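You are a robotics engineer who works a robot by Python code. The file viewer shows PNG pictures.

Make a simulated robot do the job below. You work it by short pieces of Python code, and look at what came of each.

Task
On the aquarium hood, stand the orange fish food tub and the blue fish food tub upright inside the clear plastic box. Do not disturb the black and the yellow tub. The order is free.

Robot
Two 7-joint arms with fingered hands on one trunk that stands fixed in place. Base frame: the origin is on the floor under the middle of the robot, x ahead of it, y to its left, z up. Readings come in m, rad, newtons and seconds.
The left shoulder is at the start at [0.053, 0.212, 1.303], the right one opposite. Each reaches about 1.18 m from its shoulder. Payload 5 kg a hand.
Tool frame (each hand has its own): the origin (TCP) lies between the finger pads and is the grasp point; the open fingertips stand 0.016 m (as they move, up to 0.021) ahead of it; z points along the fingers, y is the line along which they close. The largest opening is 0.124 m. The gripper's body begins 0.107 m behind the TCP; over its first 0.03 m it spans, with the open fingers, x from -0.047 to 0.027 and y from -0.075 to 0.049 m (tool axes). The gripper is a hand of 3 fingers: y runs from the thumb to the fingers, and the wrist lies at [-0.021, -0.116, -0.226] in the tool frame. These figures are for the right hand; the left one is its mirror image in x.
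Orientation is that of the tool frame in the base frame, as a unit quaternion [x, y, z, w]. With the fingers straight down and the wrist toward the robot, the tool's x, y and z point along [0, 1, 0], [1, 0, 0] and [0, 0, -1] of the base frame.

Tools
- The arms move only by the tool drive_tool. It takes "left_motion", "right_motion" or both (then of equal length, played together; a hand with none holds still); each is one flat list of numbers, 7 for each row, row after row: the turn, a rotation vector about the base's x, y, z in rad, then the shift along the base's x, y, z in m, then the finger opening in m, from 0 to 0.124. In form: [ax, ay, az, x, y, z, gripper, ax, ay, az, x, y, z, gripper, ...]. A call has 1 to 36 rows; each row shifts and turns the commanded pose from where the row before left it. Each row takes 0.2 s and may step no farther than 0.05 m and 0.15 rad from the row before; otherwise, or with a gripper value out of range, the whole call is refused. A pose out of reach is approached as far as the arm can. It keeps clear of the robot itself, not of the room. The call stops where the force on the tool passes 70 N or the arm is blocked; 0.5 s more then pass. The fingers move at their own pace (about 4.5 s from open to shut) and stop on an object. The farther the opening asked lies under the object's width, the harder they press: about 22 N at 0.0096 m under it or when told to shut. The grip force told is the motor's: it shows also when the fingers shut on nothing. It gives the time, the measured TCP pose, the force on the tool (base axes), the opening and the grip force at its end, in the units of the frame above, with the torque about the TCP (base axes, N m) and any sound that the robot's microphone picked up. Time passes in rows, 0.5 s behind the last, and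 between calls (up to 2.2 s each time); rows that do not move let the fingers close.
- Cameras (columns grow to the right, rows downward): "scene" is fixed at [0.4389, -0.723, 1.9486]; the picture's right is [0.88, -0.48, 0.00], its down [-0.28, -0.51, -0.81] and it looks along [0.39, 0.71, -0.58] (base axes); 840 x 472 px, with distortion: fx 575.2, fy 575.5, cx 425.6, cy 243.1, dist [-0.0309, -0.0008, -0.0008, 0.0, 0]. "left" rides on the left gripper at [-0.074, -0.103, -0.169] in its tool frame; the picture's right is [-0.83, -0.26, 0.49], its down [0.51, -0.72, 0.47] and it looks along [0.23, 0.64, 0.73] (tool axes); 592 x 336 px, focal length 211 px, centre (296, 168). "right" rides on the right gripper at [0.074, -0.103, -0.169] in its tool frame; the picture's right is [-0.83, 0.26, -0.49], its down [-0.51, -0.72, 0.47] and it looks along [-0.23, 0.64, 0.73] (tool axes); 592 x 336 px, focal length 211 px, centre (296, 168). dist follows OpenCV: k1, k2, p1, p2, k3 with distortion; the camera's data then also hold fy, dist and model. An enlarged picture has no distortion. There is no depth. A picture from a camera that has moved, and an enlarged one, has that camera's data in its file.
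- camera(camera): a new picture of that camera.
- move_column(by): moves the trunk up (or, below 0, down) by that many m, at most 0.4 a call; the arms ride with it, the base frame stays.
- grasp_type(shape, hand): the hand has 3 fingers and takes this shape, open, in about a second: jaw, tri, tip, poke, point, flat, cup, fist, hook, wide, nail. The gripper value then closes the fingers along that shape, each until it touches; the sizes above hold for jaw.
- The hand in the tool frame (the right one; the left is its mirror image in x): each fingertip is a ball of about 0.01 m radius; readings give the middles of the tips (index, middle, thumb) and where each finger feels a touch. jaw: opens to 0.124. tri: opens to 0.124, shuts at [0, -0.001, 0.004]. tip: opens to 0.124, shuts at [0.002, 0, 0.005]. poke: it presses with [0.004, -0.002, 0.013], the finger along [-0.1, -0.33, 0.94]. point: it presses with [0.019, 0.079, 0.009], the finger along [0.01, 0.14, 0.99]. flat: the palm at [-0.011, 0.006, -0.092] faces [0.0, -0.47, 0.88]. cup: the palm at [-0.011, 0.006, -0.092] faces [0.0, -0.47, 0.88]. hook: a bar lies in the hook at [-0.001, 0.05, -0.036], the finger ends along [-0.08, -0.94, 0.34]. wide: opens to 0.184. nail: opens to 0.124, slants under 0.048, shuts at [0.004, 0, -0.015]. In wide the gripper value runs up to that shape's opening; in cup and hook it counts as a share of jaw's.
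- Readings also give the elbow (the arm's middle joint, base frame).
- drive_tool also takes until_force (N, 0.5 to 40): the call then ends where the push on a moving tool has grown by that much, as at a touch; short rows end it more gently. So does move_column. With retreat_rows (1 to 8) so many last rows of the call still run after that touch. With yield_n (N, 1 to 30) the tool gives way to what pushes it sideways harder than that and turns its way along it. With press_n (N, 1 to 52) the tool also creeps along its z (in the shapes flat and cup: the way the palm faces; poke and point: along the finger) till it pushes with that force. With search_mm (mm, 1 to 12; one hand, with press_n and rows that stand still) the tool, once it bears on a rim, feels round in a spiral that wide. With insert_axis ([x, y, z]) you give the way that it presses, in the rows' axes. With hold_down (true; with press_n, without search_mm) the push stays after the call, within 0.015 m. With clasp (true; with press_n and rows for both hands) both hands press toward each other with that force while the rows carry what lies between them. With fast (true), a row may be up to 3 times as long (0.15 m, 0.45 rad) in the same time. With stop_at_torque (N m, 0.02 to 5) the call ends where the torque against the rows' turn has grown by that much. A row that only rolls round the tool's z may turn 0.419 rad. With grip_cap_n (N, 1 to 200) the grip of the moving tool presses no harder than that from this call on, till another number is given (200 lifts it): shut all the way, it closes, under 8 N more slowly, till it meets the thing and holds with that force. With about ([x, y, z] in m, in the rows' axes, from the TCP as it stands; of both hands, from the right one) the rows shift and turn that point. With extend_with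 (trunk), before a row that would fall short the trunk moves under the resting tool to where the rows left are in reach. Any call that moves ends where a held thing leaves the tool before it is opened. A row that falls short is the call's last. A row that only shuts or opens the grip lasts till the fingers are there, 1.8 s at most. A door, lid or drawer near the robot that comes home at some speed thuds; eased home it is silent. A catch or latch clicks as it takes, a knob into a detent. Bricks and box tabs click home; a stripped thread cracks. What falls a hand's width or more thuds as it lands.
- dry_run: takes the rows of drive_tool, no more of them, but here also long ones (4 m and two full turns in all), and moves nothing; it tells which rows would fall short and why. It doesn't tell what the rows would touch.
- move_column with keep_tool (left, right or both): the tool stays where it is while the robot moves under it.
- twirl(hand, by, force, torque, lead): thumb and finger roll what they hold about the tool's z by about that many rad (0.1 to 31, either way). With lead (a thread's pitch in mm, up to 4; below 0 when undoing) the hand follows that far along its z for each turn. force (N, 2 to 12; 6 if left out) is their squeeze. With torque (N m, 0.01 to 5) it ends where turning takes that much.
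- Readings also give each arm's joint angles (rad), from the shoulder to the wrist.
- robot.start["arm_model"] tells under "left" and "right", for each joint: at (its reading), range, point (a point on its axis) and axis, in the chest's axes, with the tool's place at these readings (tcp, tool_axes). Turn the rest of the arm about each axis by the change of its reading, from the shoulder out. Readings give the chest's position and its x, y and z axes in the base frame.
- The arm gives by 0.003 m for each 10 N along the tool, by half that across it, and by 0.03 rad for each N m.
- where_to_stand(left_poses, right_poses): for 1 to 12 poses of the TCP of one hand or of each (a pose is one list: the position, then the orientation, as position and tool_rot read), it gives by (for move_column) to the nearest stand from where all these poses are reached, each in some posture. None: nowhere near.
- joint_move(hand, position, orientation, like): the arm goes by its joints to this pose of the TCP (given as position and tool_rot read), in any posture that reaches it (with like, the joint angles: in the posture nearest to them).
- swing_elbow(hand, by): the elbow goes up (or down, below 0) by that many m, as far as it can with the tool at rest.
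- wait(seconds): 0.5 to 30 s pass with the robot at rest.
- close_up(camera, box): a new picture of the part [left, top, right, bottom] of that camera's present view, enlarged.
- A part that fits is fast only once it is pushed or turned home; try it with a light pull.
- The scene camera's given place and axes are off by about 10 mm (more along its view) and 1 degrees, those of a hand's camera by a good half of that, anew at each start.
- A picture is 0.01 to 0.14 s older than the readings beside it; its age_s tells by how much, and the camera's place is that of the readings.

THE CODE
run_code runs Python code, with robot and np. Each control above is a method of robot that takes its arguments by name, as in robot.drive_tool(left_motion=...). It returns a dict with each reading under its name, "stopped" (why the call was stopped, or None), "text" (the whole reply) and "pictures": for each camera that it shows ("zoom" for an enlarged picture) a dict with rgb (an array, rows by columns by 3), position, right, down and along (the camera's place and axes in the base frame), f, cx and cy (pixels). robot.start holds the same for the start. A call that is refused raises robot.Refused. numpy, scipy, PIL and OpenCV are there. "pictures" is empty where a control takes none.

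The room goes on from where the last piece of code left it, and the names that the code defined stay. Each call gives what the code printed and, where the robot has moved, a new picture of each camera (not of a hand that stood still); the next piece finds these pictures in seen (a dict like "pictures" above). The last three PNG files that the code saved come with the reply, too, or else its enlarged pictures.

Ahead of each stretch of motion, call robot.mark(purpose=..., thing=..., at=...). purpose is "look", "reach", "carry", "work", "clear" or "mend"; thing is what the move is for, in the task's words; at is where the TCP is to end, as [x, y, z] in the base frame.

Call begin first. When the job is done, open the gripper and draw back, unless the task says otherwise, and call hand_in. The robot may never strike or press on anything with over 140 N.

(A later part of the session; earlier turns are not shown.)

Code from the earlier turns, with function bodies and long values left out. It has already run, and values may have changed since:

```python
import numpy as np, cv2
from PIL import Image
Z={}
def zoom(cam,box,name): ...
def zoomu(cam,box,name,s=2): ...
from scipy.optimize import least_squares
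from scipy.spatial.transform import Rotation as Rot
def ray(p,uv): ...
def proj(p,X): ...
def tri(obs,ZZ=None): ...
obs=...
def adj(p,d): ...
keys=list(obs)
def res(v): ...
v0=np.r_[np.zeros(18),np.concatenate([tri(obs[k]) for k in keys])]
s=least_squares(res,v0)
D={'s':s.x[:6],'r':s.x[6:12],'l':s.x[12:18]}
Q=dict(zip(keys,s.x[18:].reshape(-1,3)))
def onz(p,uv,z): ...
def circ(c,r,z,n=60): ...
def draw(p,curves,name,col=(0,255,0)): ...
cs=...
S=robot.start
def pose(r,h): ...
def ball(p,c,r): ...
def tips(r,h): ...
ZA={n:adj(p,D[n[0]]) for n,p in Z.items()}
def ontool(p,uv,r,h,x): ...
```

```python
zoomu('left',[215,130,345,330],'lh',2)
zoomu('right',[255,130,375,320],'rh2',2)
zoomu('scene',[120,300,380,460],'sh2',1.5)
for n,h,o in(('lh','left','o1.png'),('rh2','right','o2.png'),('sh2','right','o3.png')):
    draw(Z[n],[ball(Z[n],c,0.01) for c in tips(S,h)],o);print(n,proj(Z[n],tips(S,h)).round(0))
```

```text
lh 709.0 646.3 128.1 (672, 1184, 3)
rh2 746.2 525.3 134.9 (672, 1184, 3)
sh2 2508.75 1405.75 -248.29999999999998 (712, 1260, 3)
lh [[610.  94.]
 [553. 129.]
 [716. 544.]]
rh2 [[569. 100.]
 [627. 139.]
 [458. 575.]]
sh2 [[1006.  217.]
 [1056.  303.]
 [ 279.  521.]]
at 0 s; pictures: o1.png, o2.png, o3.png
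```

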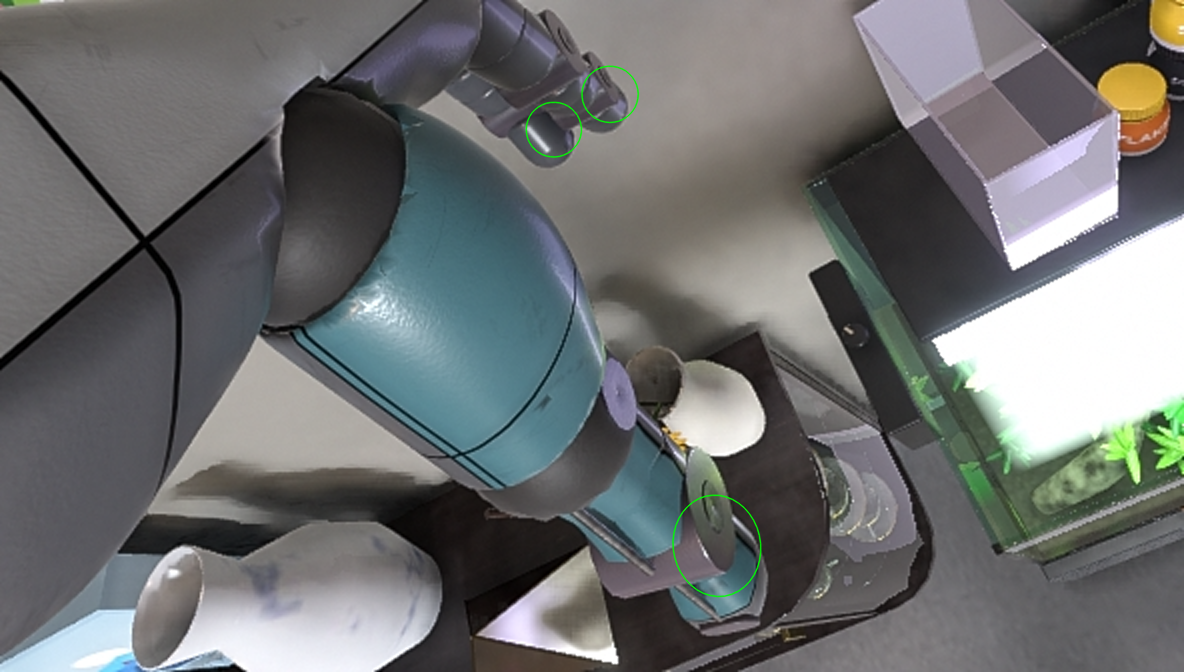

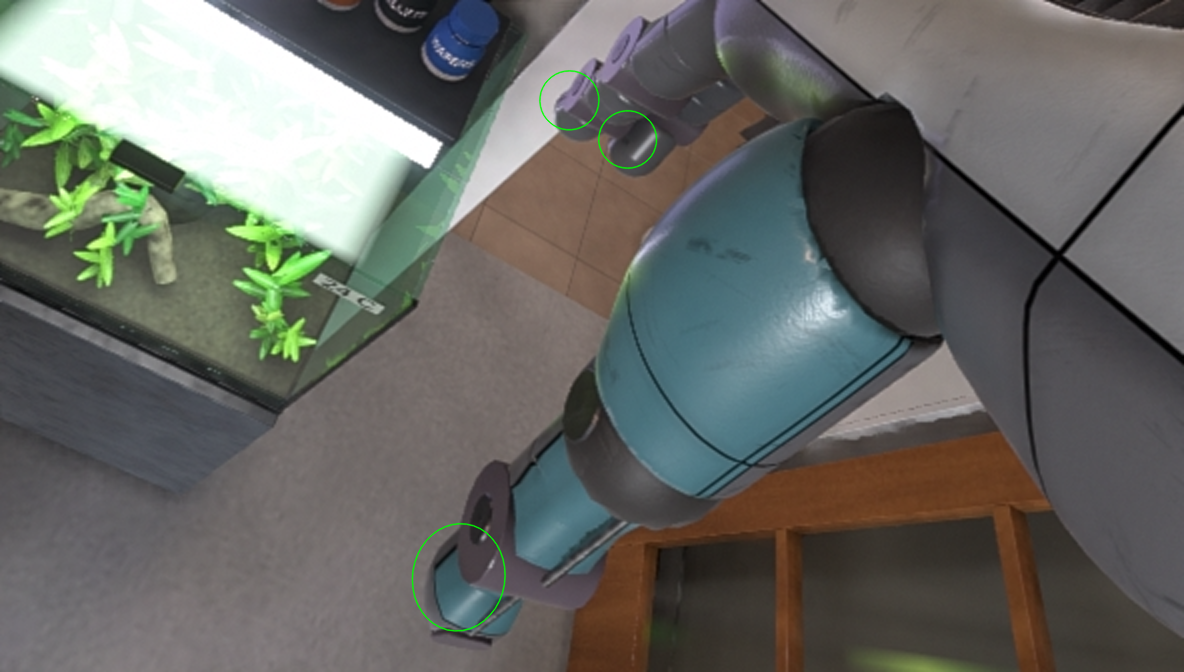

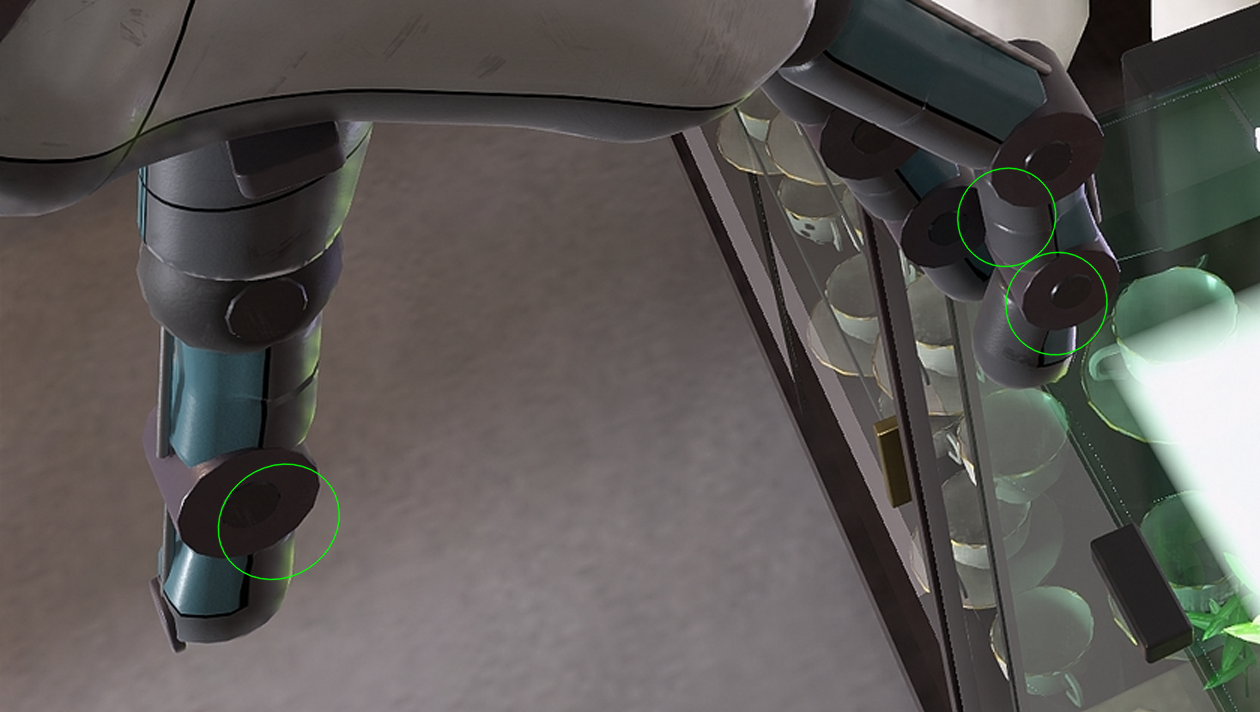

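```python
tipobs=[('sh2','right',2,(227,584)),('sh2','right',1,(1023,339)),('sh2','right',0,(968,254)),
('sl','left',2,(281,588)),('sl','left',0,(990,475)),('sl','left',1,(945,444)),
('rh2','right',0,(583,112)),('rh2','right',1,(636,149)),('rh2','right',2,(470,585)),
('lh','left',0,(602,105)),('lh','left',1,(548,141)),('lh','left',2,(723,578))]
obs['bl']=dict(s3=(749,440),r3=(806,423),l3=(813,197))
obs['or']=dict(s3=(494,154),r3=(447,190),l3=(372,434))
obs['ye']=dict(s3=(699,93),r3=(757,104),l3=(555,109))
obs['knob']['lh']=(856,336)
def res(v):
    D={'s':v[:6],'r':v[6:12],'l':v[12:18]};off=v[18:27].reshape(3,3);P=v[27:].reshape(-1,3)
    out=[]
    for k,X in zip(keys,P):
        for n,uv in obs[k].items():
            out+=list((proj(adj(Z[n],D[n[0]]),X)[0]-uv)/1.5)
    for n,h,i,uv in tipobs:
        Pp,R=pose(S,h);X=tips(S,h)[i]+R@(off[i]*([-1,1,1] if h=='left' else 1))
        out+=list((proj(adj(Z[n],D[n[0]]),X)[0]-uv)/(6 if (n[0]=='s' or i==2) else 3))
    out+=list(v[:3]/0.008)+list(v[3:6]/0.012)+list(v[6:9]/0.004)+list(v[9:12]/0.007)+list(v[12:15]/0.004)+list(v[15:18]/0.007)+list(off.ravel()/0.001)
    Q=dict(zip(keys,P))
    zt=np.mean([Q[k][2] for k in('TNL','TNR','TFL','TFR')])
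    out+=[(Q[k][2]-zt)/0.0007 for k in('TNL','TNR','TFL','TFR')]
    out+=list((Q['TNL'][:2]-Q['BNL'][:2])/0.001)+list((Q['TNR'][:2]-Q['BNR'][:2])/0.001)+[(Q['BNL'][2]-Q['BNR'][2])/0.0007,(Q['or'][2]-Q['bl'][2])/0.0007]
    return np.array(out)
v0=np.r_[np.zeros(27),np.concatenate([tri(obs[k]) for k in keys])]
s=least_squares(res,v0);print(s.cost,s.x[:18].reshape(3,6).round(4),s.x[18:27].round(4))
sd=np.sqrt(np.diag(np.linalg.inv(s.jac.T@s.jac)))
D={'s':s.x[:6],'r':s.x[6:12],'l':s.x[12:18]}
Q=dict(zip(keys,s.x[27:].reshape(-1,3)))
for k,e in zip(keys,sd[27:].reshape(-1,3)):print(k,Q[k].round(4),e.round(4))
ZA={n:adj(p,D[n[0]]) for n,p in Z.items()}
for n,uv,x in[('PIP',(864,403),-0.03),('DIP',(877,475),-0.028),('tip',(853,505),-0.0165),('MCP',(722,305),-0.02),('th1',(434,485),-0.015),('th2',(425,592),-0.013),('tht',(410,640),0)]:
    print(n,ontool(ZA['sh'],uv,S,'right',x).round(4))
for n,uv,x in[('mPIP',(979,179),0.008),('mDIP',(995,354),0.007),('iPIP',(919,265),-0.02),('iDIP',(974,408),-0.019),('th1',(349,242),-0.015),('th2',(307,467),-0.013)]:
    print(n,ontool(ZA['sl'],uv,S,'left',x).round(4))
R0=np.array([[0,1,0],[1,0,0],[0,0,-1.]])
def ori(yaw=0,tilt=0,roll=0):
    # tilt>0: wrist more upright, fingers point back toward the robot
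    return (Rot.from_euler('z',yaw,degrees=True)*Rot.from_euler('x',roll,degrees=True)*Rot.from_euler('y',tilt,degrees=True)).as_matrix()@R0
def longrows(P,R,wps):
    out=[]
    for p,r,g in wps:
        out+=list(Rot.from_matrix(r@R.T).as_rotvec())+list(np.array(p)-P)+[g];P=np.array(p);R=r
    return [float(x) for x in out]
P,R=pose(S,'right')
for t in(-10,0,12):
    w=[([.867,-.36,1.38],ori(-12,t),.06),([.867,-.36,1.26],ori(-12,t),.06),([.867,-.36,1.46],ori(-12,t),.06),([.92,-.14,1.46],ori(1,t),.06),([.92,-.14,1.26],ori(1,t),.06),([.92,-.14,1.42],ori(1,t),.06),([.867,-.238,1.42],ori(10,t),.06),([.867,-.238,1.26],ori(10,t),.06)]
    print(t,robot.dry_run(right_motion=longrows(P,R,w))['text'])
```

```text
19.492489487280007 [[ 0.0106  0.0133 -0.0011 -0.0083  0.0038 -0.0036]
 [-0.0003  0.0045  0.0032  0.0012  0.0035  0.0068]
 [ 0.004  -0.     -0.0001 -0.0032  0.0032 -0.0127]] [-0.0005 -0.0002 -0.0006  0.0002  0.0001 -0.0002 -0.0004 -0.0002  0.0009]
TNL [ 0.8009 -0.0947  1.3798] [0.0014 0.0011 0.0018]
TNR [ 0.8031 -0.1839  1.3801] [0.0015 0.001  0.0017]
TFL [ 0.9796 -0.0916  1.3799] [0.0021 0.0014 0.0019]
TFR [ 0.981  -0.1806  1.3804] [0.0022 0.0012 0.0019]
BNL [ 0.8012 -0.0945  1.209 ] [0.0017 0.0014 0.0026]
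BNR [ 0.8031 -0.1838  1.2088] [0.0018 0.0012 0.0026]
or [ 0.8597 -0.2357  1.2803] [0.0019 0.0011 0.0023]
ye [ 0.8793 -0.2961  1.3522] [0.0019 0.001  0.0019]
bl [ 0.8601 -0.3565  1.2798] [0.0021 0.0012 0.0023]
hold1 [ 0.9736 -0.3541  1.4003] [0.0026 0.0013 0.0023]
hold2 [ 0.9725 -0.2957  1.4009] [0.0026 0.0013 0.0022]
hoodNL [ 7.8600e-01 -2.0000e-04  1.2055e+00] [0.0023 0.0024 0.0035]
knob [0.8137 0.0465 1.2022] [0.0022 0.0022 0.0033]
PIP [-0.03    0.0762 -0.0546]
DIP [-0.028   0.0785 -0.0172]
tip [-0.0165  0.0722  0.0064]
MCP [-0.02    0.0397 -0.1045]
th1 [-0.015  -0.0491 -0.0698]
th2 [-0.013  -0.0623 -0.0269]
tht [ 0.     -0.0732  0.0058]
mPIP [ 0.008   0.0798 -0.0494]
mDIP [ 0.007   0.0805 -0.0152]
iPIP [-0.02    0.0544 -0.0436]
iDIP [-0.019   0.0642 -0.0144]
th1 [-0.015  -0.0525 -0.0617]
th2 [-0.013  -0.0659 -0.0227]
-10 right hand would fall short: row 4, 5, 6 (row 4: joint 2 at its end (1 is at the shoulder); short by 0.044 m and 0.052 rad; another posture of the arm reaches the last pose; with extend_with the robot looks for a place from which the rows are in reach)
right fingertips at the last pose, as now bent (base frame): [[0.935, -0.217, 1.268], [0.941, -0.241, 1.267], [0.798, -0.25, 1.245]]
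0 right hand would fall short: row 4, 5, 6, 7 (row 4: joint 2 at its end (1 is at the shoulder); short by 0.11 m and 0.105 rad; another posture of the arm reaches the last pose; with extend_with the robot looks for a place from which the rows are in reach)
right fingertips at the last pose, as now bent (base frame): [[0.936, -0.217, 1.256], [0.941, -0.241, 1.255], [0.797, -0.251, 1.257]]
12 right hand would fall short: row 4, 5, 6, 7 (row 4: joint 2 at its end (1 is at the shoulder); short by 0.205 m and 0.209 rad; another posture of the arm reaches the last pose; with extend_with the robot looks for a place from which the rows are in reach)
right fingertips at the last pose, as now bent (base frame): [[0.934, -0.217, 1.241], [0.939, -0.242, 1.24], [0.798, -0.25, 1.272]]
at 0 s; pictures: scene
```

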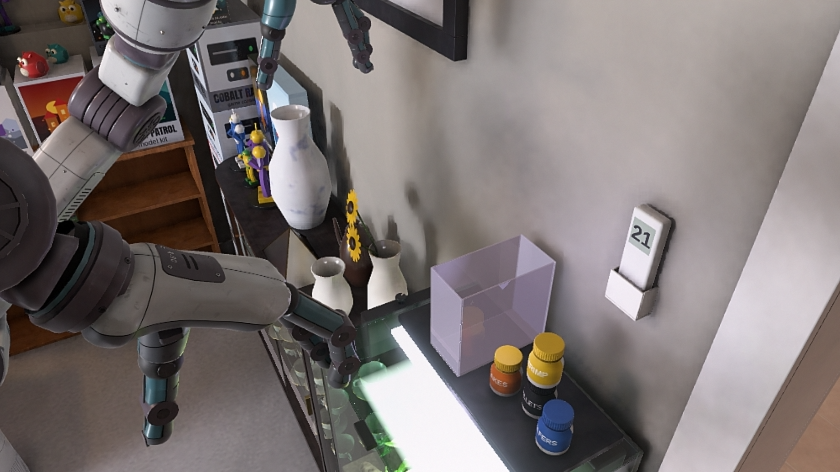

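```python
AM=S['arm_model']
CP=np.array(S['chest position']);CA=np.array(S['chest axes']).T
def fk(h,q,CP=CP,CA=CA,pts=False):
    m=AM[h];R=np.eye(3);t=np.zeros(3);J=[]
    for i in range(7):
        a=np.array(m['axis'][i]);p=np.array(m['point'][i])
        J.append(CP+CA@(R@p+t))
        Ri=Rot.from_rotvec(a/np.linalg.norm(a)*(q[i]-m['at'][i])).as_matrix()
        t=t+R@(p-Ri@p);R=R@Ri
    P=CP+CA@(R@np.array(m['tcp'])+t);RR=CA@R@np.array(m['tool_axes']).T
    return (P,RR,np.array(J)) if pts else (P,RR)
for h in('left','right'):
    P,R,J=fk(h,S[h+'_joint angles'],pts=True);print(P.round(3),R.round(2).tolist(),J.round(3).tolist())
def ik(h,P,R,q0,w=0.002,**kw):
    rg=np.array(AM[h]['range'])
    def f(q):
        p,r=fk(h,q,**kw);return np.r_[p-P,0.3*Rot.from_matrix(r@R.T).as_rotvec(),w*(q-q0)]
    s=least_squares(f,np.clip(q0,rg[:,0]+1e-3,rg[:,1]-1e-3),bounds=(rg[:,0],rg[:,1]))
    return s.x,np.linalg.norm(s.fun[:6])
for h in('right','left'):
  for t in(0,12):
    q=np.array(S[h+'_joint angles'])
    w=[([.86,-.357,1.38],ori(-12,t)),([.86,-.357,1.27],ori(-12,t)),([.86,-.357,1.47],ori(-12,t)),([.92,-.137,1.47],ori(1,t)),([.92,-.137,1.27],ori(1,t)),([.86,-.236,1.42],ori(10,t)),([.86,-.236,1.27],ori(10,t)),([.85,-.137,1.47],ori(1,t)),([.85,-.137,1.27],ori(1,t))]
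    for p,r in w:
        q,e=ik(h,np.array(p),r,q);print(h,t,p,q.round(2),round(e,4),fk(h,q,pts=True)[2][3].round(2))
```

```text
[0.691 0.039 1.673] [[0.0, 1.0, -0.0], [1.0, -0.0, 0.0], [0.0, -0.0, -1.0]] [[0.053, 0.128, 1.303], [0.053, 0.212, 1.303], [0.168, 0.254, 1.377], [0.436, 0.323, 1.57], [0.499, 0.253, 1.681], [0.575, 0.061, 1.898], [0.608, 0.061, 1.854]]
[ 0.47  -0.373  1.571] [[0.0, 1.0, 0.0], [1.0, -0.0, 0.0], [0.0, 0.0, -1.0]] [[0.053, -0.128, 1.303], [0.053, -0.212, 1.303], [0.042, -0.335, 1.376], [0.042, -0.611, 1.568], [0.145, -0.56, 1.658], [0.354, -0.394, 1.797], [0.387, -0.394, 1.753]]
right 0 [0.86, -0.357, 1.38] [-0.29  2.5   0.66  1.34  1.91 -1.    0.68] 0.0 [ 0.32 -0.48  1.6 ]
right 0 [0.86, -0.357, 1.27] [-0.35  2.47  0.59  1.47  1.78 -0.84  0.83] 0.0 [ 0.33 -0.49  1.58]
right 0 [0.86, -0.357, 1.47] [-0.28  2.55  0.73  1.17  1.98 -1.14  0.57] 0.0 [ 0.32 -0.46  1.62]
right 0 [0.92, -0.137, 1.47] [-0.73  2.57  1.57  1.24  1.46 -1.32  0.68] 0.0526 [ 0.43 -0.44  1.5 ]
right 0 [0.92, -0.137, 1.27] [-0.96  2.57  1.57  1.33  1.3  -1.26  0.78] 0.0081 [ 0.46 -0.44  1.41]
right 0 [0.86, -0.236, 1.42] [-0.82  2.44  1.68  1.29  1.49 -1.42  0.44] 0.0 [ 0.41 -0.49  1.46]
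right 0 [0.86, -0.236, 1.27] [-0.98  2.34  1.63  1.49  1.39 -1.25  0.55] 0.0 [ 0.4  -0.53  1.39]
right 0 [0.85, -0.137, 1.47] [-0.69  2.57  1.57  1.31  1.49 -1.44  0.73] 0.0143 [ 0.42 -0.44  1.51]
right 0 [0.85, -0.137, 1.27] [-0.87  2.48  1.48  1.54  1.33 -1.28  0.91] 0.0 [ 0.43 -0.48  1.43]
right 12 [0.86, -0.357, 1.38] [-0.4   2.56  0.73  1.11  2.08 -1.22  0.51] 0.0 [ 0.36 -0.45  1.58]
right 12 [0.86, -0.357, 1.27] [-0.46  2.51  0.68  1.27  2.   -1.06  0.61] 0.0 [ 0.36 -0.48  1.56]
right 12 [0.86, -0.357, 1.47] [-0.51  2.57  1.11  0.91  1.86 -1.5   0.46] 0.0001 [ 0.38 -0.45  1.56]
right 12 [0.92, -0.137, 1.47] [-0.73  2.57  1.57  1.19  1.58 -1.42  0.63] 0.087 [ 0.43 -0.44  1.5 ]
right 12 [0.92, -0.137, 1.27] [-0.95  2.57  1.57  1.26  1.45 -1.34  0.69] 0.0407 [ 0.46 -0.44  1.41]
right 12 [0.86, -0.236, 1.42] [-0.77  2.57  1.59  1.06  1.63 -1.56  0.33] 0.0002 [ 0.43 -0.44  1.48]
right 12 [0.86, -0.236, 1.27] [-0.92  2.45  1.54  1.3   1.56 -1.39  0.44] 0.0 [ 0.43 -0.49  1.41]
right 12 [0.85, -0.137, 1.47] [-0.69  2.57  1.57  1.25  1.62 -1.53  0.68] 0.0473 [ 0.42 -0.44  1.51]
right 12 [0.85, -0.137, 1.27] [-0.89  2.57  1.5   1.35  1.51 -1.42  0.77] 0.0 [ 0.45 -0.44  1.43]
left 0 [0.86, -0.357, 1.38] [ 2.34 -0.4  -1.55  0.42  1.46 -1.32  0.65] 0.0069 [ 0.44 -0.01  1.47]
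left 0 [0.86, -0.357, 1.27] [ 2.22 -0.31 -1.63  0.66  1.39 -1.24  0.82] 0.0 [0.48 0.03 1.43]
left 0 [0.86, -0.357, 1.47] [ 2.44 -0.4  -1.57  0.36  1.57 -1.33  0.6 ] 0.03 [ 0.42 -0.01  1.51]
left 0 [0.92, -0.137, 1.47] [ 2.43 -0.13 -1.64  0.5   1.53 -1.43  0.65] 0.0 [0.47 0.11 1.53]
left 0 [0.92, -0.137, 1.27] [ 2.27  0.07 -1.74  1.    1.39 -1.26  1.  ] 0.0 [0.51 0.21 1.45]
left 0 [0.86, -0.236, 1.42] [ 2.43 -0.2  -1.67  0.69  1.48 -1.5   1.04] 0.0 [0.46 0.08 1.52]
left 0 [0.86, -0.236, 1.27] [ 2.3  -0.09 -1.76  0.99  1.38 -1.39  1.28] 0.0 [0.5  0.13 1.47]
left 0 [0.85, -0.137, 1.47] [ 2.48  0.06 -1.61  0.94  1.51 -1.48  0.91] 0.0 [0.46 0.2  1.55]
left 0 [0.85, -0.137, 1.27] [ 2.3   0.17 -1.72  1.28  1.35 -1.32  1.18] 0.0 [0.5  0.26 1.47]
left 12 [0.86, -0.357, 1.38] [ 2.34 -0.4  -1.56  0.36  1.6  -1.41  0.59] 0.042 [ 0.44 -0.01  1.47]
left 12 [0.86, -0.357, 1.27] [ 2.21 -0.4  -1.57  0.41  1.52 -1.36  0.63] 0.0207 [ 0.46 -0.01  1.42]
left 12 [0.86, -0.357, 1.47] [ 2.44 -0.4  -1.57  0.31  1.67 -1.43  0.55] 0.066 [ 0.43 -0.01  1.51]
left 12 [0.92, -0.137, 1.47] [ 2.41 -0.27 -1.62  0.16  1.62 -1.55  0.45] 0.027 [0.45 0.05 1.51]
left 12 [0.92, -0.137, 1.27] [ 2.23 -0.05 -1.69  0.68  1.57 -1.4   0.76] 0.0 [0.51 0.15 1.44]
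left 12 [0.86, -0.236, 1.42] [ 2.39 -0.4  -1.62  0.18  1.57 -1.61  0.74] 0.0067 [ 0.44 -0.01  1.49]
left 12 [0.86, -0.236, 1.27] [ 2.26 -0.17 -1.68  0.74  1.52 -1.49  1.07] 0.0 [0.5  0.1  1.45]
left 12 [0.85, -0.137, 1.47] [ 2.45 -0.09 -1.57  0.6   1.61 -1.63  0.7 ] 0.0 [0.47 0.13 1.54]
left 12 [0.85, -0.137, 1.27] [ 2.26  0.1  -1.65  1.07  1.51 -1.44  0.99] 0.0 [0.51 0.23 1.45]
at 0 s; pictures: none, as the robot has not moved
```

```python
qs=np.array(S['right_joint angles'])
Ph=np.array([.835,-.352,1.40]);Rh=ori(-12,0)
for q0 in ([2.3,0.6,-1.4,1.3,1.6,-1.3,0.7],[2.0,0.7,-1.2,1.3,1.3,-1.3,0.7],[2.6,0.7,-2.0,1.3,1.8,-1.2,0.7],[1.7,0.5,-0.6,1.3,1.3,-1.5,0.7]):
    q,e=ik('right',Ph,Rh,np.array(q0));print(q.round(2),e,fk('right',q,pts=True)[2][3].round(2))
    for a in np.linspace(0,1,7):
        p,r,J=fk('right',qs+(q-qs)*a,pts=True);print('   ',p.round(3),np.degrees(Rot.from_matrix(r@R0.T).as_rotvec()).round(0),J[3].round(2))
for t in(-10,0,12):
    q=np.array([2.3,0.6,-1.4,1.3,1.6,-1.3,0.7])
    w=[([.86,-.357,1.38],ori(-12,t)),([.86,-.357,1.27],ori(-12,t)),([.86,-.357,1.47],ori(-12,t)),([.92,-.137,1.47],ori(1,t)),([.92,-.137,1.27],ori(1,t)),([.86,-.236,1.42],ori(10,t)),([.86,-.236,1.27],ori(10,t)),([.85,-.137,1.47],ori(1,t)),([.85,-.137,1.27],ori(1,t))]
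    for p,r in w:
        q,e=ik('right',np.array(p),r,q);print(t,p,q.round(2),round(e,4),fk('right',q,pts=True)[2][3].round(2))
```

```text
[ 2.37  0.85 -1.55  1.4   1.36 -1.49  0.73] 6.449147175636562e-06 [ 0.36 -0.55  1.45]
    [ 0.47  -0.373  1.571] [ 0. -0. -0.] [ 0.04 -0.61  1.57]
    [ 0.48  -0.519  1.531] [ 13.  -3. -12.] [ 0.01 -0.66  1.47]
    [ 0.523 -0.594  1.447] [ 24.  -2. -18.] [ 0.04 -0.69  1.37]
    [ 0.607 -0.584  1.368] [ 30.   1. -18.] [ 0.12 -0.69  1.3 ]
    [ 0.703 -0.511  1.331] [ 27.   5. -15.] [ 0.22 -0.66  1.3 ]
    [ 0.783 -0.419  1.342] [ 17.   5. -12.] [ 0.31 -0.61  1.35]
    [ 0.835 -0.352  1.4  ] [  0.   0. -12.] [ 0.36 -0.55  1.45]
[ 2.19  0.83 -1.26  1.4   1.21 -1.62  0.7 ] 4.937609111829388e-06 [ 0.39 -0.54  1.4 ]
    [ 0.47  -0.373  1.571] [ 0. -0. -0.] [ 0.04 -0.61  1.57]
    [ 0.479 -0.519  1.536] [ 11.  -4. -12.] [ 0.02 -0.66  1.47]
    [ 0.517 -0.601  1.456] [ 21.  -3. -18.] [ 0.04 -0.69  1.37]
    [ 0.595 -0.604  1.378] [ 26.   0. -19.] [ 0.12 -0.69  1.3 ]
    [ 0.691 -0.542  1.336] [ 24.   4. -17.] [ 0.22 -0.66  1.28]
    [ 0.777 -0.446  1.345] [ 15.   4. -13.] [ 0.32 -0.61  1.32]
    [ 0.835 -0.352  1.4  ] [  0.  -0. -12.] [ 0.39 -0.54  1.4 ]
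[ 2.7   0.79 -2.08  1.4   1.63 -1.24  0.75] 6.184214560989665e-06 [ 0.32 -0.53  1.54]
    [ 0.47  -0.373  1.571] [ 0. -0. -0.] [ 0.04 -0.61  1.57]
    [ 0.484 -0.519  1.517] [ 17.  -3. -12.] [ 0.01 -0.66  1.46]
    [ 0.542 -0.573  1.422] [ 31.  -1. -16.] [ 0.05 -0.69  1.35]
    [ 0.638 -0.528  1.344] [ 37.   4. -13.] [ 0.14 -0.68  1.3 ]
    [ 0.732 -0.429  1.314] [33.  8. -9.] [ 0.24 -0.65  1.32]
    [ 0.797 -0.35   1.329] [19.  7. -7.] [ 0.31 -0.6   1.41]
    [ 0.835 -0.352  1.4  ] [  0.   0. -12.] [ 0.32 -0.53  1.54]
[ 1.94  0.73 -0.82  1.4   0.95 -1.81  0.59] 7.147860849103389e-06 [ 0.43 -0.51  1.33]
    [ 0.47  -0.373  1.571] [ 0. -0. -0.] [ 0.04 -0.61  1.57]
    [ 0.478 -0.523  1.541] [  9.  -4. -12.] [ 0.02 -0.66  1.46]
    [ 0.512 -0.614  1.466] [ 17.  -4. -18.] [ 0.06 -0.69  1.36]
    [ 0.585 -0.631  1.386] [ 21.  -2. -20.] [ 0.13 -0.68  1.28]
    [ 0.681 -0.577  1.339] [ 20.   2. -19.] [ 0.24 -0.65  1.25]
    [ 0.772 -0.476  1.344] [ 13.   3. -15.] [ 0.34 -0.59  1.27]
    [ 0.835 -0.352  1.4  ] [  0.  -0. -12.] [ 0.43 -0.51  1.33]
-10 [0.86, -0.357, 1.38] [ 2.32  0.9  -1.55  1.5   1.2  -1.34  0.81] 0.0 [ 0.35 -0.56  1.43]
-10 [0.86, -0.357, 1.27] [ 2.2   0.97 -1.59  1.62  1.1  -1.23  0.92] 0.0 [ 0.34 -0.58  1.38]
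-10 [0.86, -0.357, 1.47] [ 2.41  0.82 -1.51  1.36  1.25 -1.43  0.71] 0.0 [ 0.36 -0.54  1.47]
-10 [0.92, -0.137, 1.47] [ 2.36  0.5  -1.48  1.18  1.3  -1.34  0.68] 0.0 [ 0.45 -0.41  1.49]
-10 [0.92, -0.137, 1.27] [ 2.16  0.62 -1.56  1.45  1.12 -1.18  0.9 ] 0.0 [ 0.45 -0.46  1.39]
-10 [0.86, -0.236, 1.42] [ 2.29  0.78 -1.42  1.45  1.37 -1.28  0.53] 0.0 [ 0.39 -0.52  1.43]
-10 [0.86, -0.236, 1.27] [ 2.12  0.88 -1.49  1.63  1.23 -1.12  0.65] 0.0 [ 0.38 -0.56  1.37]
-10 [0.85, -0.137, 1.47] [ 2.38  0.61 -1.45  1.42  1.29 -1.42  0.8 ] 0.0 [ 0.42 -0.46  1.48]
-10 [0.85, -0.137, 1.27] [ 2.17  0.72 -1.54  1.68  1.09 -1.26  1.01] 0.0 [ 0.42 -0.5   1.39]
0 [0.86, -0.357, 1.38] [ 2.34  0.83 -1.56  1.34  1.35 -1.44  0.71] 0.0 [ 0.37 -0.54  1.44]
0 [0.86, -0.357, 1.27] [ 2.23  0.9  -1.61  1.47  1.28 -1.33  0.81] 0.0 [ 0.36 -0.56  1.4 ]
0 [0.86, -0.357, 1.47] [ 2.43  0.74 -1.54  1.17  1.39 -1.53  0.61] 0.0 [ 0.38 -0.51  1.49]
0 [0.92, -0.137, 1.47] [ 2.38  0.4  -1.5   0.96  1.43 -1.46  0.55] 0.0 [ 0.46 -0.36  1.5 ]
0 [0.92, -0.137, 1.27] [ 2.18  0.55 -1.57  1.29  1.3  -1.28  0.76] 0.0 [ 0.47 -0.43  1.41]
0 [0.86, -0.236, 1.42] [ 2.32  0.7  -1.45  1.29  1.49 -1.42  0.44] 0.0 [ 0.41 -0.49  1.46]
0 [0.86, -0.236, 1.27] [ 2.16  0.8  -1.51  1.49  1.39 -1.25  0.55] 0.0 [ 0.4  -0.53  1.39]
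0 [0.85, -0.137, 1.47] [ 2.41  0.53 -1.48  1.25  1.44 -1.52  0.7 ] 0.0 [ 0.43 -0.42  1.5 ]
0 [0.85, -0.137, 1.27] [ 2.2   0.66 -1.56  1.54  1.28 -1.33  0.9 ] 0.0 [ 0.44 -0.48  1.41]
12 [0.86, -0.357, 1.38] [ 2.35  0.72 -1.57  1.11  1.49 -1.59  0.58] 0.0 [ 0.4  -0.5   1.46]
12 [0.86, -0.357, 1.27] [ 2.23  0.8  -1.61  1.27  1.44 -1.46  0.67] 0.0 [ 0.39 -0.53  1.41]
12 [0.86, -0.357, 1.47] [ 2.44  0.61 -1.56  0.91  1.5  -1.68  0.48] 0.0 [ 0.41 -0.46  1.5 ]
12 [0.92, -0.137, 1.47] [ 2.39  0.22 -1.52  0.58  1.55 -1.62  0.34] 0.0 [ 0.48 -0.28  1.52]
12 [0.92, -0.137, 1.27] [ 2.19  0.44 -1.57  1.06  1.47 -1.42  0.61] 0.0 [ 0.49 -0.38  1.42]
12 [0.86, -0.236, 1.42] [ 2.34  0.57 -1.49  1.06  1.58 -1.59  0.33] 0.0 [ 0.44 -0.44  1.47]
12 [0.86, -0.236, 1.27] [ 2.19  0.69 -1.53  1.3   1.52 -1.42  0.44] 0.0 [ 0.43 -0.49  1.4 ]
12 [0.85, -0.137, 1.47] [ 2.41  0.42 -1.5   1.01  1.57 -1.66  0.57] 0.0 [ 0.45 -0.37  1.51]
12 [0.85, -0.137, 1.27] [ 2.21  0.58 -1.57  1.35  1.46 -1.46  0.76] 0.0 [ 0.46 -0.44  1.42]
at 0 s; pictures: none, as the robot has not moved
```

```python
Ph=np.array([.80,-.355,1.46]);Rh=ori(-10,0)
q,e=ik('right',Ph,Rh,np.array([2.3,0.6,-1.4,1.3,1.6,-1.3,0.7]));print(q,e)
robot.mark(purpose='reach',thing='blue fish food tub',at=[0.86,-0.357,1.27])
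r=robot.joint_move(hand='right',position=Ph.tolist(),orientation=Rot.from_matrix(Rh).as_quat().tolist(),like=q.tolist())
print(r['text']);RS={'A':r}
```

```text
[ 2.44554851  0.86060644 -1.51707661  1.39894824  1.4067885  -1.56861917
  0.68055793] 5.457351564541773e-06
Traceback (most recent call last):
  File "code10", line 5, in <module>
    r=robot.joint_move(hand='right',position=Ph.tolist(),orientation=Rot.from_matrix(Rh).as_quat().tolist(),like=q.tolist())
Refused: it found no way there; nothing moved
at 0 s; pictures: scene
```

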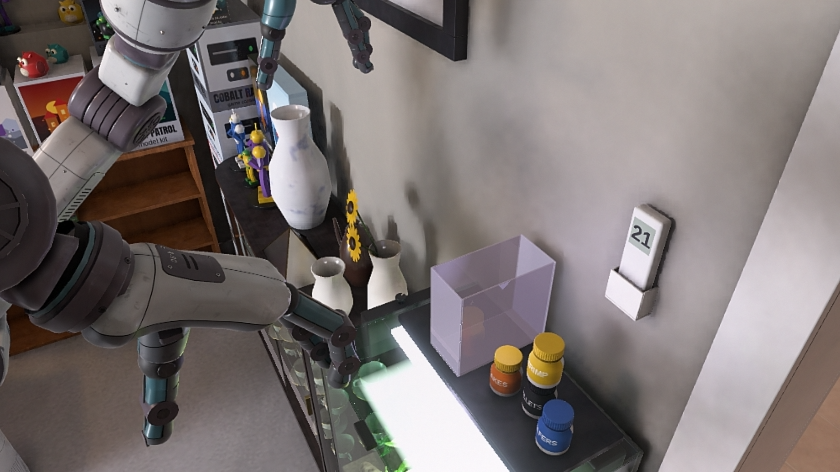

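```python
P0=np.array(S['right_position']);out=[]
for x in(.72,.76,.80):
  for y in(-.38,-.42,-.46):
    for z in(1.34,1.37,1.40,1.44):
      for q0 in([2.3,0.6,-1.4,1.3,1.6,-1.3,0.7],[2.0,0.7,-1.2,1.3,1.3,-1.3,0.7]):
        Pt=np.array([x,y,z]);q,e=ik('right',Pt,ori(-10,0),np.array(q0))
        ps=np.array([fk('right',qs+(q-qs)*a)[0] for a in np.linspace(0,1,21)])
        d=(Pt-P0)/np.linalg.norm(Pt-P0);v=ps-P0;dev=np.linalg.norm(v-np.outer(v@d,d),axis=1).max()
        dev2=np.linalg.norm(ps-(P0+np.linspace(0,1,21)[:,None]*(Pt-P0)),axis=1).max()
        sink=z-ps[:,2].min()
        if dev<0.215 and sink<0.06: print(x,y,z,q.round(2),round(dev,3),round(dev2,3),round(sink,3))
```

```text
0.72 -0.38 1.34 [ 2.32  1.12 -1.5   1.79  1.35 -1.51  0.82] 0.207 0.208 0.017
0.72 -0.38 1.34 [ 2.09  1.1  -1.2   1.79  1.27 -1.62  0.79] 0.211 0.211 0.015
0.72 -0.38 1.37 [ 2.36  1.1  -1.49  1.75  1.37 -1.55  0.8 ] 0.212 0.212 0.027
0.72 -0.42 1.34 [ 2.32  1.16 -1.49  1.75  1.36 -1.5   0.74] 0.201 0.202 0.016
0.72 -0.42 1.34 [ 2.08  1.14 -1.19  1.75  1.28 -1.6   0.72] 0.203 0.204 0.013
0.72 -0.42 1.37 [ 2.35  1.14 -1.48  1.72  1.38 -1.53  0.72] 0.206 0.207 0.026
0.72 -0.42 1.37 [ 2.12  1.11 -1.18  1.72  1.29 -1.64  0.7 ] 0.209 0.209 0.022
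0.72 -0.42 1.4 [ 2.39  1.11 -1.47  1.67  1.4  -1.57  0.7 ] 0.211 0.212 0.038
0.72 -0.46 1.34 [ 2.31  1.2  -1.49  1.71  1.36 -1.48  0.67] 0.194 0.197 0.015
0.72 -0.46 1.34 [ 2.08  1.18 -1.18  1.71  1.29 -1.57  0.64] 0.195 0.197 0.011
0.72 -0.46 1.37 [ 2.35  1.17 -1.48  1.67  1.38 -1.52  0.65] 0.199 0.202 0.025
0.72 -0.46 1.37 [ 2.12  1.15 -1.17  1.67  1.3  -1.62  0.62] 0.201 0.203 0.02
0.72 -0.46 1.4 [ 2.39  1.15 -1.47  1.63  1.4  -1.56  0.62] 0.204 0.207 0.037
0.72 -0.46 1.4 [ 2.16  1.12 -1.16  1.63  1.3  -1.66  0.6 ] 0.208 0.209 0.031
0.72 -0.46 1.44 [ 2.43  1.1  -1.46  1.56  1.42 -1.61  0.59] 0.213 0.215 0.057
0.76 -0.42 1.34 [ 2.31  1.1  -1.51  1.65  1.35 -1.46  0.71] 0.214 0.214 0.023
0.76 -0.46 1.34 [ 2.31  1.13 -1.51  1.6   1.36 -1.44  0.63] 0.207 0.209 0.022
0.76 -0.46 1.34 [ 2.08  1.11 -1.2   1.6   1.26 -1.55  0.61] 0.211 0.212 0.017
0.76 -0.46 1.37 [ 2.34  1.11 -1.5   1.56  1.37 -1.48  0.61] 0.212 0.214 0.033
at 0 s; pictures: none, as the robot has not moved
```

```python
for x in(.60,.63,.66,.69):
  for y in(-.37,-.40):
    for z in(1.36,1.39,1.42,1.45):
        Pt=np.array([x,y,z]);q,e=ik('right',Pt,ori(-8,0),np.array([2.3,0.6,-1.4,1.3,1.6,-1.3,0.7]))
        ps=np.array([fk('right',qs+(q-qs)*a)[0] for a in np.linspace(0,1,21)])
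        dev2=np.linalg.norm(ps-(P0+np.linspace(0,1,21)[:,None]*(Pt-P0)),axis=1).max()
        sink=z-ps[:,2].min()
        if dev2<0.2 and sink<0.05: print(x,y,z,q.round(2),round(dev2,3),round(sink,3))
```

```text
0.6 -0.37 1.36 [ 2.38  1.27 -1.41  2.05  1.45 -1.63  0.88] 0.176 0.008
0.6 -0.37 1.39 [ 2.42  1.24 -1.4   2.01  1.47 -1.67  0.87] 0.181 0.017
0.6 -0.37 1.42 [ 2.45  1.21 -1.39  1.96  1.5  -1.71  0.85] 0.186 0.028
0.6 -0.37 1.45 [ 2.49  1.18 -1.38  1.91  1.51 -1.75  0.83] 0.191 0.042
0.6 -0.4 1.36 [ 2.37  1.31 -1.41  2.02  1.45 -1.62  0.82] 0.173 0.007
0.6 -0.4 1.39 [ 2.41  1.28 -1.39  1.98  1.47 -1.66  0.8 ] 0.177 0.016
0.6 -0.4 1.42 [ 2.45  1.25 -1.38  1.93  1.49 -1.7   0.79] 0.182 0.027
0.6 -0.4 1.45 [ 2.48  1.21 -1.37  1.88  1.51 -1.74  0.77] 0.188 0.04
0.63 -0.37 1.36 [ 2.37  1.23 -1.43  1.99  1.42 -1.6   0.86] 0.185 0.011
0.63 -0.37 1.39 [ 2.41  1.2  -1.42  1.94  1.45 -1.64  0.85] 0.189 0.02
0.63 -0.37 1.42 [ 2.44  1.17 -1.41  1.9   1.47 -1.68  0.83] 0.194 0.032
0.63 -0.37 1.45 [ 2.48  1.14 -1.4   1.84  1.49 -1.72  0.81] 0.2 0.047
0.63 -0.4 1.36 [ 2.36  1.27 -1.43  1.96  1.43 -1.59  0.8 ] 0.181 0.01
0.63 -0.4 1.39 [ 2.4   1.24 -1.41  1.92  1.45 -1.63  0.78] 0.185 0.019
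0.63 -0.4 1.42 [ 2.44  1.21 -1.4   1.87  1.47 -1.67  0.76] 0.191 0.031
0.63 -0.4 1.45 [ 2.47  1.17 -1.39  1.82  1.49 -1.71  0.74] 0.196 0.045
0.66 -0.37 1.36 [ 2.36  1.19 -1.45  1.92  1.41 -1.58  0.84] 0.193 0.014
0.66 -0.37 1.39 [ 2.4   1.16 -1.44  1.87  1.43 -1.61  0.82] 0.198 0.025
0.66 -0.4 1.36 [ 2.35  1.22 -1.45  1.89  1.41 -1.57  0.78] 0.189 0.013
0.66 -0.4 1.39 [ 2.39  1.19 -1.43  1.85  1.43 -1.61  0.76] 0.194 0.023
0.66 -0.4 1.42 [ 2.43  1.16 -1.42  1.8   1.45 -1.64  0.74] 0.199 0.036
0.69 -0.4 1.36 [ 2.35  1.18 -1.47  1.82  1.39 -1.54  0.76] 0.198 0.017
at 0 s; pictures: none, as the robot has not moved
```

```python
Ph=np.array([.635,-.39,1.41]);Rh=ori(-8,0)
q,e=ik('right',Ph,Rh,np.array([2.3,0.6,-1.4,1.3,1.6,-1.3,0.7]));print(q,e)
robot.mark(purpose='reach',thing='blue fish food tub',at=Ph.tolist())
r=robot.joint_move(hand='right',position=Ph.tolist(),orientation=Rot.from_matrix(Rh).as_quat().tolist(),like=q.tolist())
print(r['text']);RS={'A':r}
```

```text
[ 2.4245089   1.19905005 -1.4116429   1.88380515  1.45925128 -1.6580303
  0.78723313] 1.3574962061865056e-05
Traceback (most recent call last):
  File "code13", line 5, in <module>
    r=robot.joint_move(hand='right',position=Ph.tolist(),orientation=Rot.from_matrix(Rh).as_quat().tolist(),like=q.tolist())
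Refused: it found no way there; nothing moved
at 0 s; pictures: scene
```

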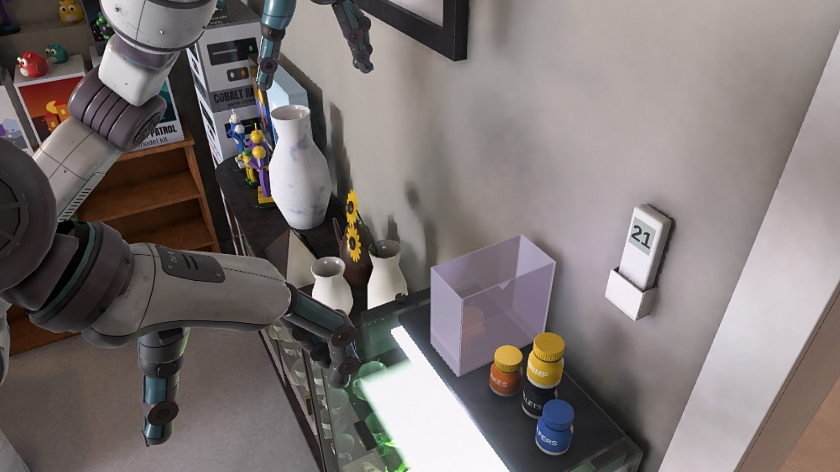

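```python
P,R=pose(S,'left')
for t in(-8,0):
  for yaw in(-12,-18,-25):
    w=[([.80,-.30,1.47],ori(yaw,t),.06),([.86,-.357,1.34],ori(yaw,t),.06),([.86,-.357,1.265],ori(yaw,t),.06),([.86,-.357,1.31],ori(yaw,t),.06),([.82,-.35,1.38],ori(yaw,t),.06),([.81,-.28,1.47],ori(yaw,t),.06),([.925,-.137,1.47],ori(1,t),.06),([.925,-.137,1.265],ori(1,t),.06)]
    print('L',t,yaw,robot.dry_run(left_motion=longrows(P,R,w))['text'])
for t in(0,6,12):
    w=[([.86,-.236,1.42],ori(10,t),.06),([.86,-.236,1.265],ori(10,t),.06),([.85,-.236,1.46],ori(5,t),.06),([.85,-.137,1.47],ori(1,t),.06),([.85,-.137,1.265],ori(1,t),.06)]
    print('L or',t,robot.dry_run(left_motion=longrows(P,R,w))['text'])
P,R=pose(S,'right')
for t in(-10,0):
  for x in (.86,.925):
    w=[([.86,-.357,1.38],ori(-12,t),.06),([.86,-.357,1.265],ori(-12,t),.06),([.86,-.357,1.46],ori(-12,t),.06),([x,-.137,1.46],ori(1,t),.06),([x,-.137,1.265],ori(1,t),.06)]
    print('R',t,x,robot.dry_run(right_motion=longrows(P,R,w))['text'])
```

```text
L -8 -12 every row is in reach
left fingertips at the last pose, as now bent (base frame): [[0.996, -0.144, 1.271], [0.995, -0.119, 1.27], [0.854, -0.138, 1.253]]
L -8 -18 every row is in reach
left fingertips at the last pose, as now bent (base frame): [[0.996, -0.144, 1.271], [0.995, -0.119, 1.27], [0.854, -0.138, 1.253]]
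L -8 -25 every row is in reach
left fingertips at the last pose, as now bent (base frame): [[0.996, -0.144, 1.271], [0.995, -0.119, 1.27], [0.854, -0.138, 1.253]]
L 0 -12 every row is in reach
left fingertips at the last pose, as now bent (base frame): [[0.996, -0.144, 1.261], [0.995, -0.119, 1.26], [0.853, -0.138, 1.263]]
L 0 -18 every row is in reach
left fingertips at the last pose, as now bent (base frame): [[0.996, -0.144, 1.261], [0.995, -0.119, 1.26], [0.853, -0.138, 1.263]]
L 0 -25 every row is in reach
left fingertips at the last pose, as now bent (base frame): [[0.996, -0.144, 1.261], [0.995, -0.119, 1.26], [0.853, -0.138, 1.263]]
L or 0 every row is in reach
left fingertips at the last pose, as now bent (base frame): [[0.921, -0.144, 1.261], [0.92, -0.119, 1.26], [0.778, -0.138, 1.263]]
L or 6 every row is in reach
left fingertips at the last pose, as now bent (base frame): [[0.92, -0.144, 1.254], [0.919, -0.119, 1.253], [0.778, -0.138, 1.271]]
L or 12 left hand would fall short: row 1, 3 (row 1: joint 2 at its end (1 is at the shoulder); short by 0.015 m and 0.017 rad; another posture of the arm reaches the last pose; with extend_with the robot looks for a place from which the rows are in reach)
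left fingertips at the last pose, as now bent (base frame): [[0.918, -0.144, 1.246], [0.918, -0.119, 1.245], [0.779, -0.138, 1.278]]
R -10 0.86 every row is in reach
right fingertips at the last pose, as now bent (base frame): [[0.931, -0.127, 1.273], [0.933, -0.152, 1.272], [0.79, -0.138, 1.25]]
R -10 0.925 right hand would fall short: row 4, 5 (row 4: joint 2 at its end (1 is at the shoulder); short by 0.05 m and 0.052 rad; another posture of the arm reaches the last pose; with extend_with the robot looks for a place from which the rows are in reach)
right fingertips at the last pose, as now bent (base frame): [[0.996, -0.127, 1.273], [0.998, -0.152, 1.272], [0.855, -0.138, 1.25]]
R 0 0.86 right hand would fall short: row 4, 5 (row 4: joint 2 at its end (1 is at the shoulder); short by 0.046 m and 0.052 rad; another posture of the arm reaches the last pose; with extend_with the robot looks for a place from which the rows are in reach)
right fingertips at the last pose, as now bent (base frame): [[0.931, -0.127, 1.261], [0.933, -0.152, 1.26], [0.789, -0.138, 1.262]]
R 0 0.925 right hand would fall short: row 4, 5 (row 4: joint 2 at its end (1 is at the shoulder); short by 0.113 m and 0.105 rad; another posture of the arm reaches the last pose; with extend_with the robot looks for a place from which the rows are in reach)
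right fingertips at the last pose, as now bent (base frame): [[0.996, -0.127, 1.261], [0.998, -0.152, 1.26], [0.854, -0.138, 1.262]]
at 0 s; pictures: scene
```

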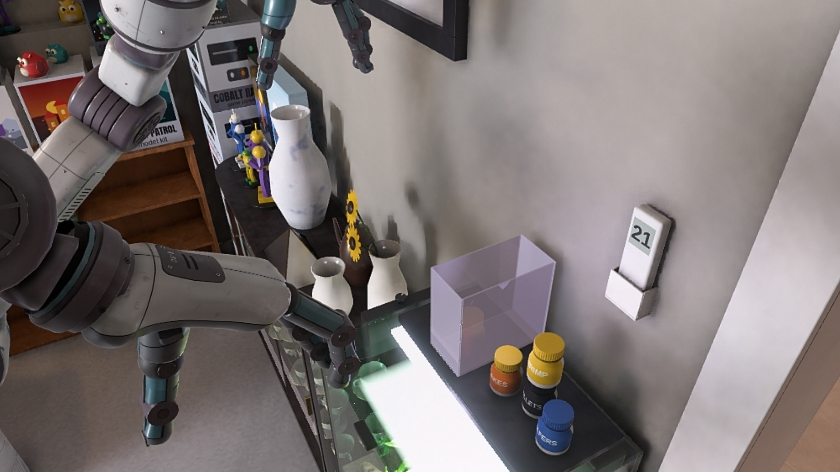

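```python
from scipy.interpolate import PchipInterpolator
cur={'r':S}
def plan(P,R,g,wps,n=None,step=0.03):
    pts=np.array([P]+[w[0] for w in wps],float)
    rv=np.array([[0,0,0]]+[Rot.from_matrix(w[1]@R.T).as_rotvec() for w in wps])
    gs=np.array([g]+[w[2] for w in wps])
    d=np.r_[0,np.cumsum(np.maximum(np.linalg.norm(np.diff(pts,axis=0),axis=1),0.25*np.linalg.norm(np.diff(rv,axis=0),axis=1))+1e-5)]
    f=PchipInterpolator(d,np.c_[pts,rv,gs])
    n=n or max(2,int(np.ceil(d[-1]/step*1.3)))
    k=np.arange(n)+0.5;ramp=max(1,min(3,n/3));v=np.minimum(1,np.minimum(k,n-k)/ramp);u=np.cumsum(v)/v.sum()*d[-1]
    X=f(np.minimum(u,d[-1]))
    return [(x[:3],Rot.from_rotvec(x[3:6]).as_matrix()@R,float(np.clip(x[6],0,0.124))) for x in X]
CMD={'P':pose(S,'left')[0],'R':pose(S,'left')[1],'g':0.124}
def go(wps,n=None,step=0.03,dry=False,**kw):
    pl=plan(CMD['P'],CMD['R'],CMD['g'],wps,n,step);rows=longrows(CMD['P'],CMD['R'],pl)
    t=robot.dry_run(left_motion=rows)['text']
    if dry or 'every row is in reach' not in t:
        print('DRY',len(pl),t);return None
    r=robot.drive_tool(left_motion=rows,**kw);cur['r']=r
    CMD.update(P=pl[-1][0],R=pl[-1][1],g=pl[-1][2])
    P,R=pose(r,'left')
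    print('\n'.join(l for l in r['text'].split('\n') if not l.startswith(('right','chest axes'))))
    print('err',(P-CMD['P']).round(4),Rot.from_matrix(R@CMD['R'].T).as_rotvec().round(4))
    if r['stopped']: CMD.update(P=P,R=R)
    return r
w=[([.775,-.17,1.55],ori(-9,-3,2),.085),([.845,-.345,1.43],ori(-18,-5,4),.062),([.857,-.36,1.38],ori(-18,-5,4),.062)]
go(w+[([.86,-.357,1.268],ori(-18,-5,4),.062)],dry=True)
robot.mark(purpose='reach',thing='blue fish food tub',at=[0.86,-0.357,1.27])
r=go(w[:1],step=0.035);RS={'A':r}
```

```text
DRY 28 every row is in reach
left fingertips at the last pose, as now bent (base frame): [[0.925, -0.387, 1.27], [0.932, -0.363, 1.271], [0.792, -0.334, 1.26]]
time: 2.5
left_position: [0.7759, -0.1685, 1.5498]
left_tool_rot: [0.761, 0.648, 0.028, 0.008]
left_contact_force: [0.6, -0.1, 0.3]
left_ft_torque: [0.02, -0.04, -0.01]
left_grip_width: 0.0872
left_finger_force: 1.0
left_shape: jaw
left_fingertips: [[-0.008, 0.0533, 0.0044], [0.0155, 0.0515, 0.0051], [0.0006, -0.0515, 0.0044]]
left_joint angles: [2.45, 0.049, -1.29, 1.038, 1.325, -1.651, 0.806]
left_elbow: [0.4687, 0.1995, 1.551]
left joints allow a turn about the tool's z of: [1.396, -1.222]
trunk travel left (down, up): [-0.491, 0.072]
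chest position: [0.0341, 0.0, 1.3105]
err [ 0.0009  0.0015 -0.0002] [-0.002   0.0042 -0.0021]
at 2 s; pictures: scene, left
```

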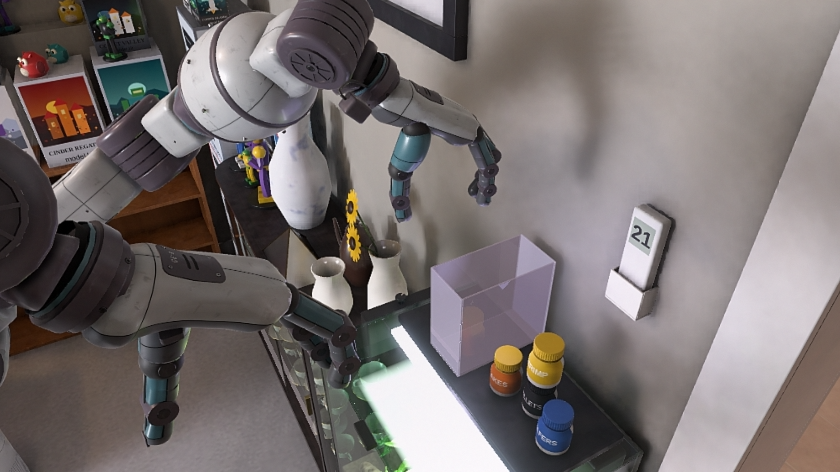

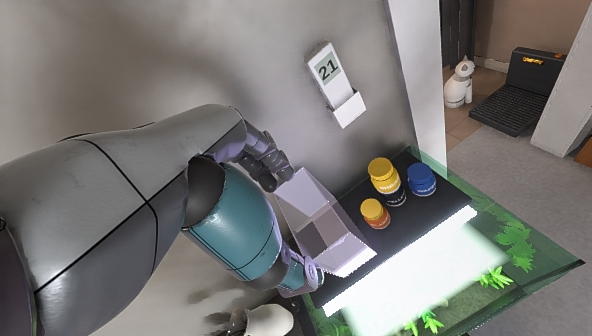

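```python
zoomu('left',[255,150,455,285],'lA',2)
zoomu('scene',[340,70,530,230],'sA',1.5)
zoomu('right',[150,0,400,165],'rA',2)
for n in('sA','rA'):
    p=adj(Z[n],D[n[0]]);print(n,proj(p,tips(r,'left')).round(0))
```

```text
lA 1050.2 298.9 90.1 (672, 1184, 3)
sA 2550.8999999999996 588.4000000000001 769.75 (712, 1260, 3)
rA 859.4 678.1 684.7 (672, 1184, 3)
sA [[844. 572.]
 [807. 535.]
 [499. 637.]]
rA [[548.  68.]
 [506.  34.]
 [396. 104.]]
at 2 s; pictures: lA.png, sA.png, rA.png
```

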